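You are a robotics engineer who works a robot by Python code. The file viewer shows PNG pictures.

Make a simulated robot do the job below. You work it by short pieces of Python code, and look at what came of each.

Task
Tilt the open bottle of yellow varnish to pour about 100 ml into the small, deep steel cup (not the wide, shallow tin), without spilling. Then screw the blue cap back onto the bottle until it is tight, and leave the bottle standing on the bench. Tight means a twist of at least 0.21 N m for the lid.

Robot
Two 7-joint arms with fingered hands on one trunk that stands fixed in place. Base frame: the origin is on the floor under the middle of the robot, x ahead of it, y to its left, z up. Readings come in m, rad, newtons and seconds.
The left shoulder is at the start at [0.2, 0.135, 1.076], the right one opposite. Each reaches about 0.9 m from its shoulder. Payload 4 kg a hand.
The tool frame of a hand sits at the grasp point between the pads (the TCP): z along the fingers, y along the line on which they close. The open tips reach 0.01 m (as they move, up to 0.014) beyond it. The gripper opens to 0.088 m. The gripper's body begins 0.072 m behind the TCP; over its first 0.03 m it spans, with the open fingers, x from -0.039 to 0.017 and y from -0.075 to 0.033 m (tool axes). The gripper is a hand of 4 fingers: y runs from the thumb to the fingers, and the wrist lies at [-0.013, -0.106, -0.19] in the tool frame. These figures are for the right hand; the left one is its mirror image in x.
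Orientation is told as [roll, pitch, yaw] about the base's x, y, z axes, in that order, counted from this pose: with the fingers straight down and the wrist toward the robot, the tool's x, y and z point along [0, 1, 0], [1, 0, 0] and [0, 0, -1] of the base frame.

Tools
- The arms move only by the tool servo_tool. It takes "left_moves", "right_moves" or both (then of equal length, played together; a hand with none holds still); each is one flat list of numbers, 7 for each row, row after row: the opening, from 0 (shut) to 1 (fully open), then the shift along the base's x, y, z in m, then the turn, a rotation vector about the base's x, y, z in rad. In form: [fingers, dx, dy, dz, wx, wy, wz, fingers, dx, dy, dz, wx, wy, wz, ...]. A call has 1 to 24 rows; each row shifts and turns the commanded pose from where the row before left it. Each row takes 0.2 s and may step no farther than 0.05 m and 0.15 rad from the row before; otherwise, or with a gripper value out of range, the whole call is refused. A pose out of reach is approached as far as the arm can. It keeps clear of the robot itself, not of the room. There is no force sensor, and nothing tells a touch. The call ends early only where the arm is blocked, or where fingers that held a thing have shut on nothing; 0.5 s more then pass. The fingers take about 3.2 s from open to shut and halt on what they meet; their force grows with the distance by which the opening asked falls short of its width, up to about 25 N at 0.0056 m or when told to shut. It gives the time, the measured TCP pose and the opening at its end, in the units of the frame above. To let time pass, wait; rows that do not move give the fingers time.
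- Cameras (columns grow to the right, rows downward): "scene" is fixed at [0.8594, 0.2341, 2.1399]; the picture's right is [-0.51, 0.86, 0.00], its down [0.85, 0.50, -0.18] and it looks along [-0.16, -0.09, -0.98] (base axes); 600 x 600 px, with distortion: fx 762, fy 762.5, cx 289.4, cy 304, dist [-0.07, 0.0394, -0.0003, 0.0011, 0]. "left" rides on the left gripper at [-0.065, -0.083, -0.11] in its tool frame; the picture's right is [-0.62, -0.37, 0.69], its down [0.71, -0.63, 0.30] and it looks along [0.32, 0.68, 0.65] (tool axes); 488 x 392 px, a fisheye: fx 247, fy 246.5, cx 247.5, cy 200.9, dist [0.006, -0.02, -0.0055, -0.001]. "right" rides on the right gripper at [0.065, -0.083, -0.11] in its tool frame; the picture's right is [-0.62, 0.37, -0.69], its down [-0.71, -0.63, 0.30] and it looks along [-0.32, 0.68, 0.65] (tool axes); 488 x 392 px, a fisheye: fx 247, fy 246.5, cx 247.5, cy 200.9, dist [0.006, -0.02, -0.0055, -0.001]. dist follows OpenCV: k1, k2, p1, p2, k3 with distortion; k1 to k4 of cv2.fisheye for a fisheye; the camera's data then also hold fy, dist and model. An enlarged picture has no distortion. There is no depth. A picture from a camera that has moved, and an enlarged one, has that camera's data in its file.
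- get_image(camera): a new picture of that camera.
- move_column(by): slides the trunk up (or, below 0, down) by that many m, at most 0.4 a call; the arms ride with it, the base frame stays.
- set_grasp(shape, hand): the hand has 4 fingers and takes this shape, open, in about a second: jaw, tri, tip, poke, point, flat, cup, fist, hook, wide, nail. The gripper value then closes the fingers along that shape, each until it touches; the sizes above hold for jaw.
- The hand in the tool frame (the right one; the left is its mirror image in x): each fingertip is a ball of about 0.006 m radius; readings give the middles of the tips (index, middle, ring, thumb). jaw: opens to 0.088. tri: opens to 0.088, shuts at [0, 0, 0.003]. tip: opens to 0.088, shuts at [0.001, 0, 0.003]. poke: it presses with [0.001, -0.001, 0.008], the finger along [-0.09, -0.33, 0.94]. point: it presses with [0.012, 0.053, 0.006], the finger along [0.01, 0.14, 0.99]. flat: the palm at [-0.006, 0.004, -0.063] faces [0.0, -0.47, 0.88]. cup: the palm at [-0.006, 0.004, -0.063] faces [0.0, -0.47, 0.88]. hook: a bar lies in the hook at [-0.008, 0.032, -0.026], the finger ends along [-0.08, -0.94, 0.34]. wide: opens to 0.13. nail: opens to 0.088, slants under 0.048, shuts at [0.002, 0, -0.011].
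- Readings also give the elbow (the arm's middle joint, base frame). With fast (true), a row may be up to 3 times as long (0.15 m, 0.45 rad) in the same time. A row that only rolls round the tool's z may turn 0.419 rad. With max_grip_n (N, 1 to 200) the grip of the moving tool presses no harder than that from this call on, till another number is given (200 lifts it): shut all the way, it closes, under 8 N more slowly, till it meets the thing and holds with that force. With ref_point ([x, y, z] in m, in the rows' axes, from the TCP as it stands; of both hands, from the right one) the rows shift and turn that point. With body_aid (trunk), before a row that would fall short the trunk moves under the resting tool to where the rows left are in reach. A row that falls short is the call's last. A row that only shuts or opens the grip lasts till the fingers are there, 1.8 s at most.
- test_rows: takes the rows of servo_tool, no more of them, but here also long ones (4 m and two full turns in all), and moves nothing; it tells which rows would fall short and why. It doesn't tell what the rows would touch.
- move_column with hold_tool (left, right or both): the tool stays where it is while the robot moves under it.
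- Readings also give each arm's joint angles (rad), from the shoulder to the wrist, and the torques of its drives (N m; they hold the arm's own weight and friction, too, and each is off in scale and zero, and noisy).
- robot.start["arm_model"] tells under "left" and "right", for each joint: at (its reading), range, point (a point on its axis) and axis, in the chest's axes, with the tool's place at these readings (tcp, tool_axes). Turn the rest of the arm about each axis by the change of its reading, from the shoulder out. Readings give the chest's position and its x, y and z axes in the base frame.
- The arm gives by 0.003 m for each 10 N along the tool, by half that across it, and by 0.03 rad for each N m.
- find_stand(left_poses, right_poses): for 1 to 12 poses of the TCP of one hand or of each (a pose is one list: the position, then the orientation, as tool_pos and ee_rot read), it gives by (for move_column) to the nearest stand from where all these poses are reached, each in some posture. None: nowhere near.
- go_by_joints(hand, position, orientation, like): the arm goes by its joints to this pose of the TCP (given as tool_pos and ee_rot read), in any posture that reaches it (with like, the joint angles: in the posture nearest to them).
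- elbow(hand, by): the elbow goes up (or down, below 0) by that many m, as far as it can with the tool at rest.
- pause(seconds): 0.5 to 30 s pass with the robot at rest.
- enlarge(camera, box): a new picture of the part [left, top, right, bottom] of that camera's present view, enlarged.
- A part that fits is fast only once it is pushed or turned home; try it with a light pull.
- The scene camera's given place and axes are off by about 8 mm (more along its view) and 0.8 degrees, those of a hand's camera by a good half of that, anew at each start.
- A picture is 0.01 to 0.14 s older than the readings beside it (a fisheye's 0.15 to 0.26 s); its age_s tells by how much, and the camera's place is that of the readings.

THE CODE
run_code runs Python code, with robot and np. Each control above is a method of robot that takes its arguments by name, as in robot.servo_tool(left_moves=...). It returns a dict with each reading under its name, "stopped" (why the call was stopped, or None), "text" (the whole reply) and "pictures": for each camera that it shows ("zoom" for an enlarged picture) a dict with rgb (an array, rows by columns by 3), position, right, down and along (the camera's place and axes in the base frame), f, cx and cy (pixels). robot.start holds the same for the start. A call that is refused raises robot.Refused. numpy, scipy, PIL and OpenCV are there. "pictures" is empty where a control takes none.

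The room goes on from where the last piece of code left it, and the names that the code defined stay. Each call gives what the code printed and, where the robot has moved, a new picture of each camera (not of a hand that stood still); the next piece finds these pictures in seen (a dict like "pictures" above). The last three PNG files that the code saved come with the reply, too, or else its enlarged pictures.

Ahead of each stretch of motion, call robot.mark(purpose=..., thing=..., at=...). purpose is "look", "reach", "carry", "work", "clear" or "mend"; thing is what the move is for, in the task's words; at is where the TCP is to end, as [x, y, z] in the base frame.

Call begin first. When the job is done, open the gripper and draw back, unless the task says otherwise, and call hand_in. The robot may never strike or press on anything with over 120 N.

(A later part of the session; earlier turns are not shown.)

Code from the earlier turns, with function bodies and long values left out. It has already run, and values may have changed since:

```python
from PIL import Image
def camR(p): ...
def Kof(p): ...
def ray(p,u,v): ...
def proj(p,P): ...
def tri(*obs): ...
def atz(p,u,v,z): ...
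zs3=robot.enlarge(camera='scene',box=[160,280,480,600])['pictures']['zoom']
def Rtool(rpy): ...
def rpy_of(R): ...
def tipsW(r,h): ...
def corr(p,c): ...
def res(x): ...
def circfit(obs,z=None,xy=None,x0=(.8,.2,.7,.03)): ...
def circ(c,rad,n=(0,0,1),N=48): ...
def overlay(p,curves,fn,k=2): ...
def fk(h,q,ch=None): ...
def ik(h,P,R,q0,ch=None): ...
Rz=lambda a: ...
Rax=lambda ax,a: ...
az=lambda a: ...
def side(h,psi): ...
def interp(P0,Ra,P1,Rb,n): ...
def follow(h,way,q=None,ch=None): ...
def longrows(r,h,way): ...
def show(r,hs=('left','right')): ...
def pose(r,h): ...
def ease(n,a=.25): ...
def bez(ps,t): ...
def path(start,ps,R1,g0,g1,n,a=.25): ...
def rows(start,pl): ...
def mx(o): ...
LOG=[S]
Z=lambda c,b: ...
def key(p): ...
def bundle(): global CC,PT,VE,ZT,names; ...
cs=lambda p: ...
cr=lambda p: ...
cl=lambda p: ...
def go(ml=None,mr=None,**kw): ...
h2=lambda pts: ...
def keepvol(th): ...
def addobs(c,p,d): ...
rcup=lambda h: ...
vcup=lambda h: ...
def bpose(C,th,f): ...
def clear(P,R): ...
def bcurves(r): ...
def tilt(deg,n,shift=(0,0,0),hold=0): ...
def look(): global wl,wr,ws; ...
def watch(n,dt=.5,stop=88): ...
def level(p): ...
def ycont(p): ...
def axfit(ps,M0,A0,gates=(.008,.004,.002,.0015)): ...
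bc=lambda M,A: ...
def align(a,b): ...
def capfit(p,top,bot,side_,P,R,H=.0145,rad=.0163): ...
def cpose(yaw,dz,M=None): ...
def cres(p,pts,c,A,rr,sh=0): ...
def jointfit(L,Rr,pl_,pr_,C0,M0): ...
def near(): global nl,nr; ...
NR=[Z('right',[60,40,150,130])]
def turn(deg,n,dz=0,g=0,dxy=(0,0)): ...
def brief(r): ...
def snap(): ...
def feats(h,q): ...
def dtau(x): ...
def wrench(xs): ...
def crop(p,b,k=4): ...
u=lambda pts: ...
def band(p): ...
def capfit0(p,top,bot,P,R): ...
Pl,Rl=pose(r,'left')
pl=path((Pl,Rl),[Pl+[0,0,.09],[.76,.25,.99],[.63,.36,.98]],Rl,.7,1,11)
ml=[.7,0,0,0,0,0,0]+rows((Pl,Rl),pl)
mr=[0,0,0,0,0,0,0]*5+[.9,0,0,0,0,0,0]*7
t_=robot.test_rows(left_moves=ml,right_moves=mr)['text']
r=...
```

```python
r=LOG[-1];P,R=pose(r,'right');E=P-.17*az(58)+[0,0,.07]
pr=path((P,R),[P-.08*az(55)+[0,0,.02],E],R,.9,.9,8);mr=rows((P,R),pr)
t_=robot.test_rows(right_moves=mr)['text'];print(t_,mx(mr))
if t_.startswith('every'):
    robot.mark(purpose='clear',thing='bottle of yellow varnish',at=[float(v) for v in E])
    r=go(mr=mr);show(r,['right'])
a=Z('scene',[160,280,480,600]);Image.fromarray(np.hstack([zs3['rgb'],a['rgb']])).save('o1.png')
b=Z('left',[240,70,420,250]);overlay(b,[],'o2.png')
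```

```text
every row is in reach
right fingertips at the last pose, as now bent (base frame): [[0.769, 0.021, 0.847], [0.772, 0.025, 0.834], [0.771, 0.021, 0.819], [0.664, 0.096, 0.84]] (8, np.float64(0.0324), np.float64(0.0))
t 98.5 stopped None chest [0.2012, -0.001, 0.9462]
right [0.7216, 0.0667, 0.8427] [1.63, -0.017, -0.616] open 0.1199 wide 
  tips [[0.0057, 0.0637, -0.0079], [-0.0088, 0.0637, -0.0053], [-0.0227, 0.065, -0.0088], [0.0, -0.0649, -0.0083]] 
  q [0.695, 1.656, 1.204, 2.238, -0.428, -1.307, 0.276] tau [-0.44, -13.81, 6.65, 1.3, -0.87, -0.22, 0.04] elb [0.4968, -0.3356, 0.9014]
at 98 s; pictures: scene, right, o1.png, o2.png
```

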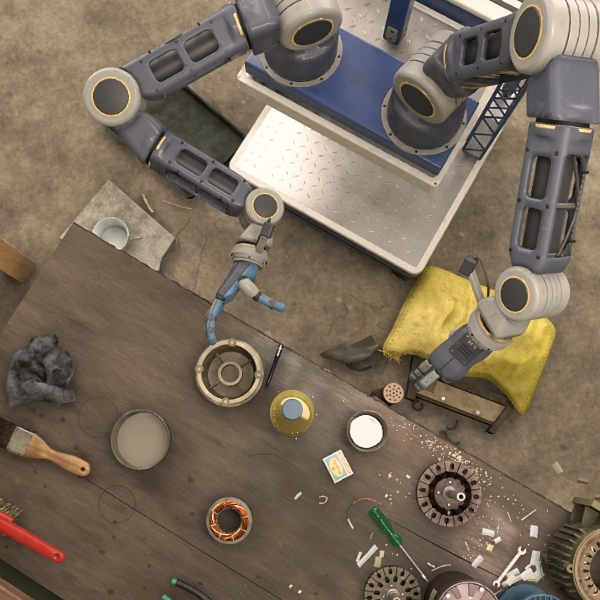

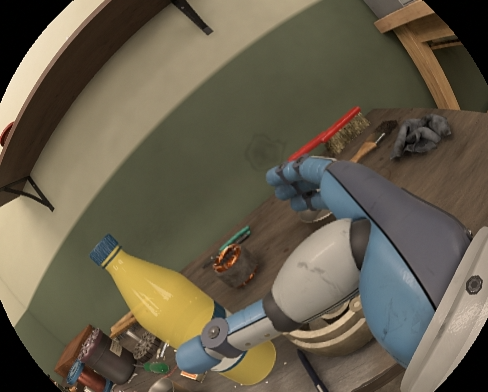

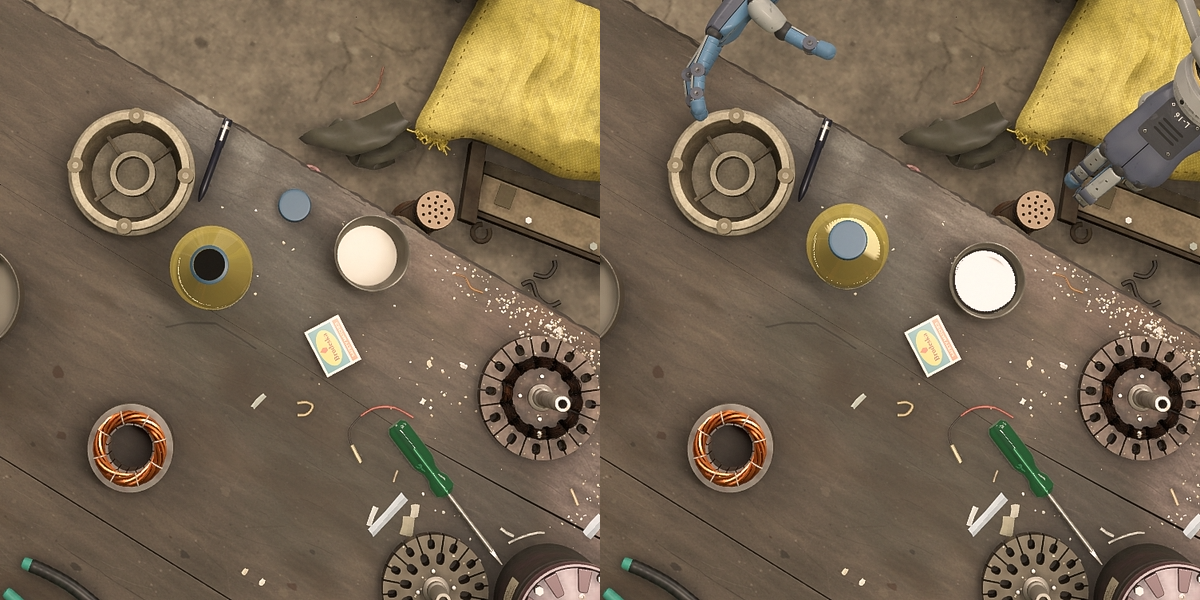

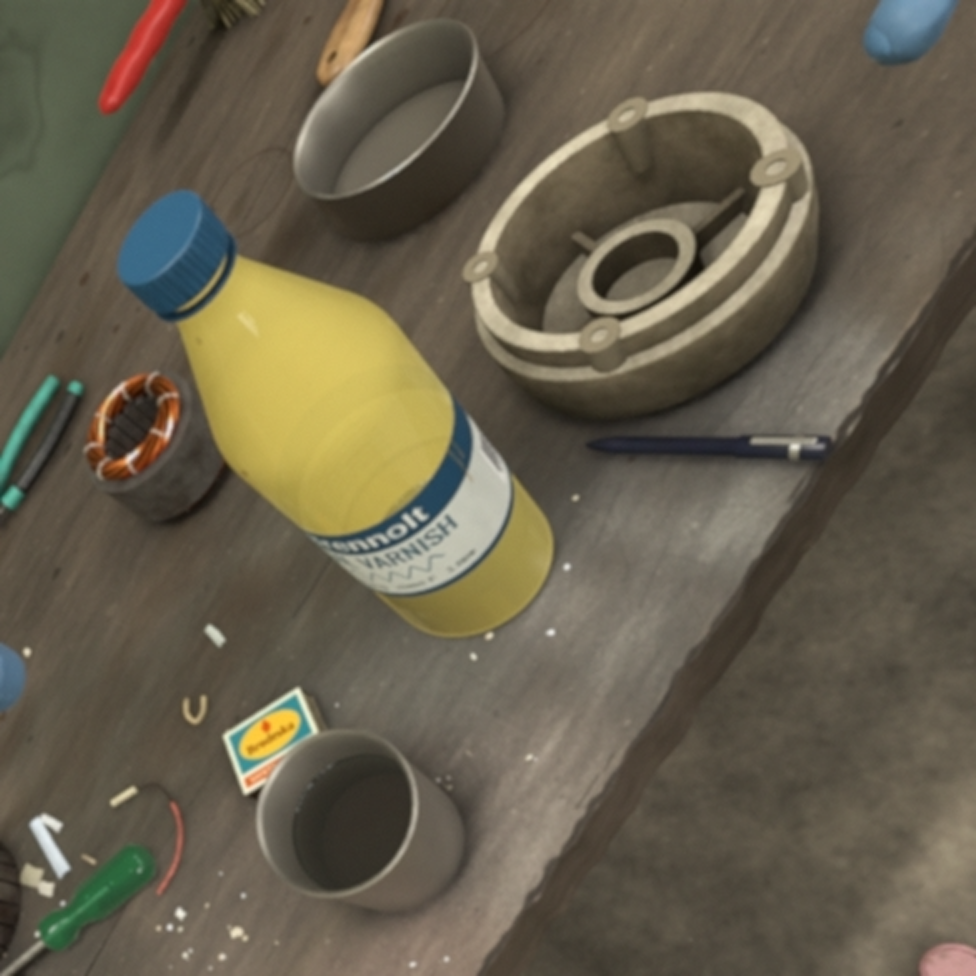

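Request:
hand_in()

```text
Handed in.
```

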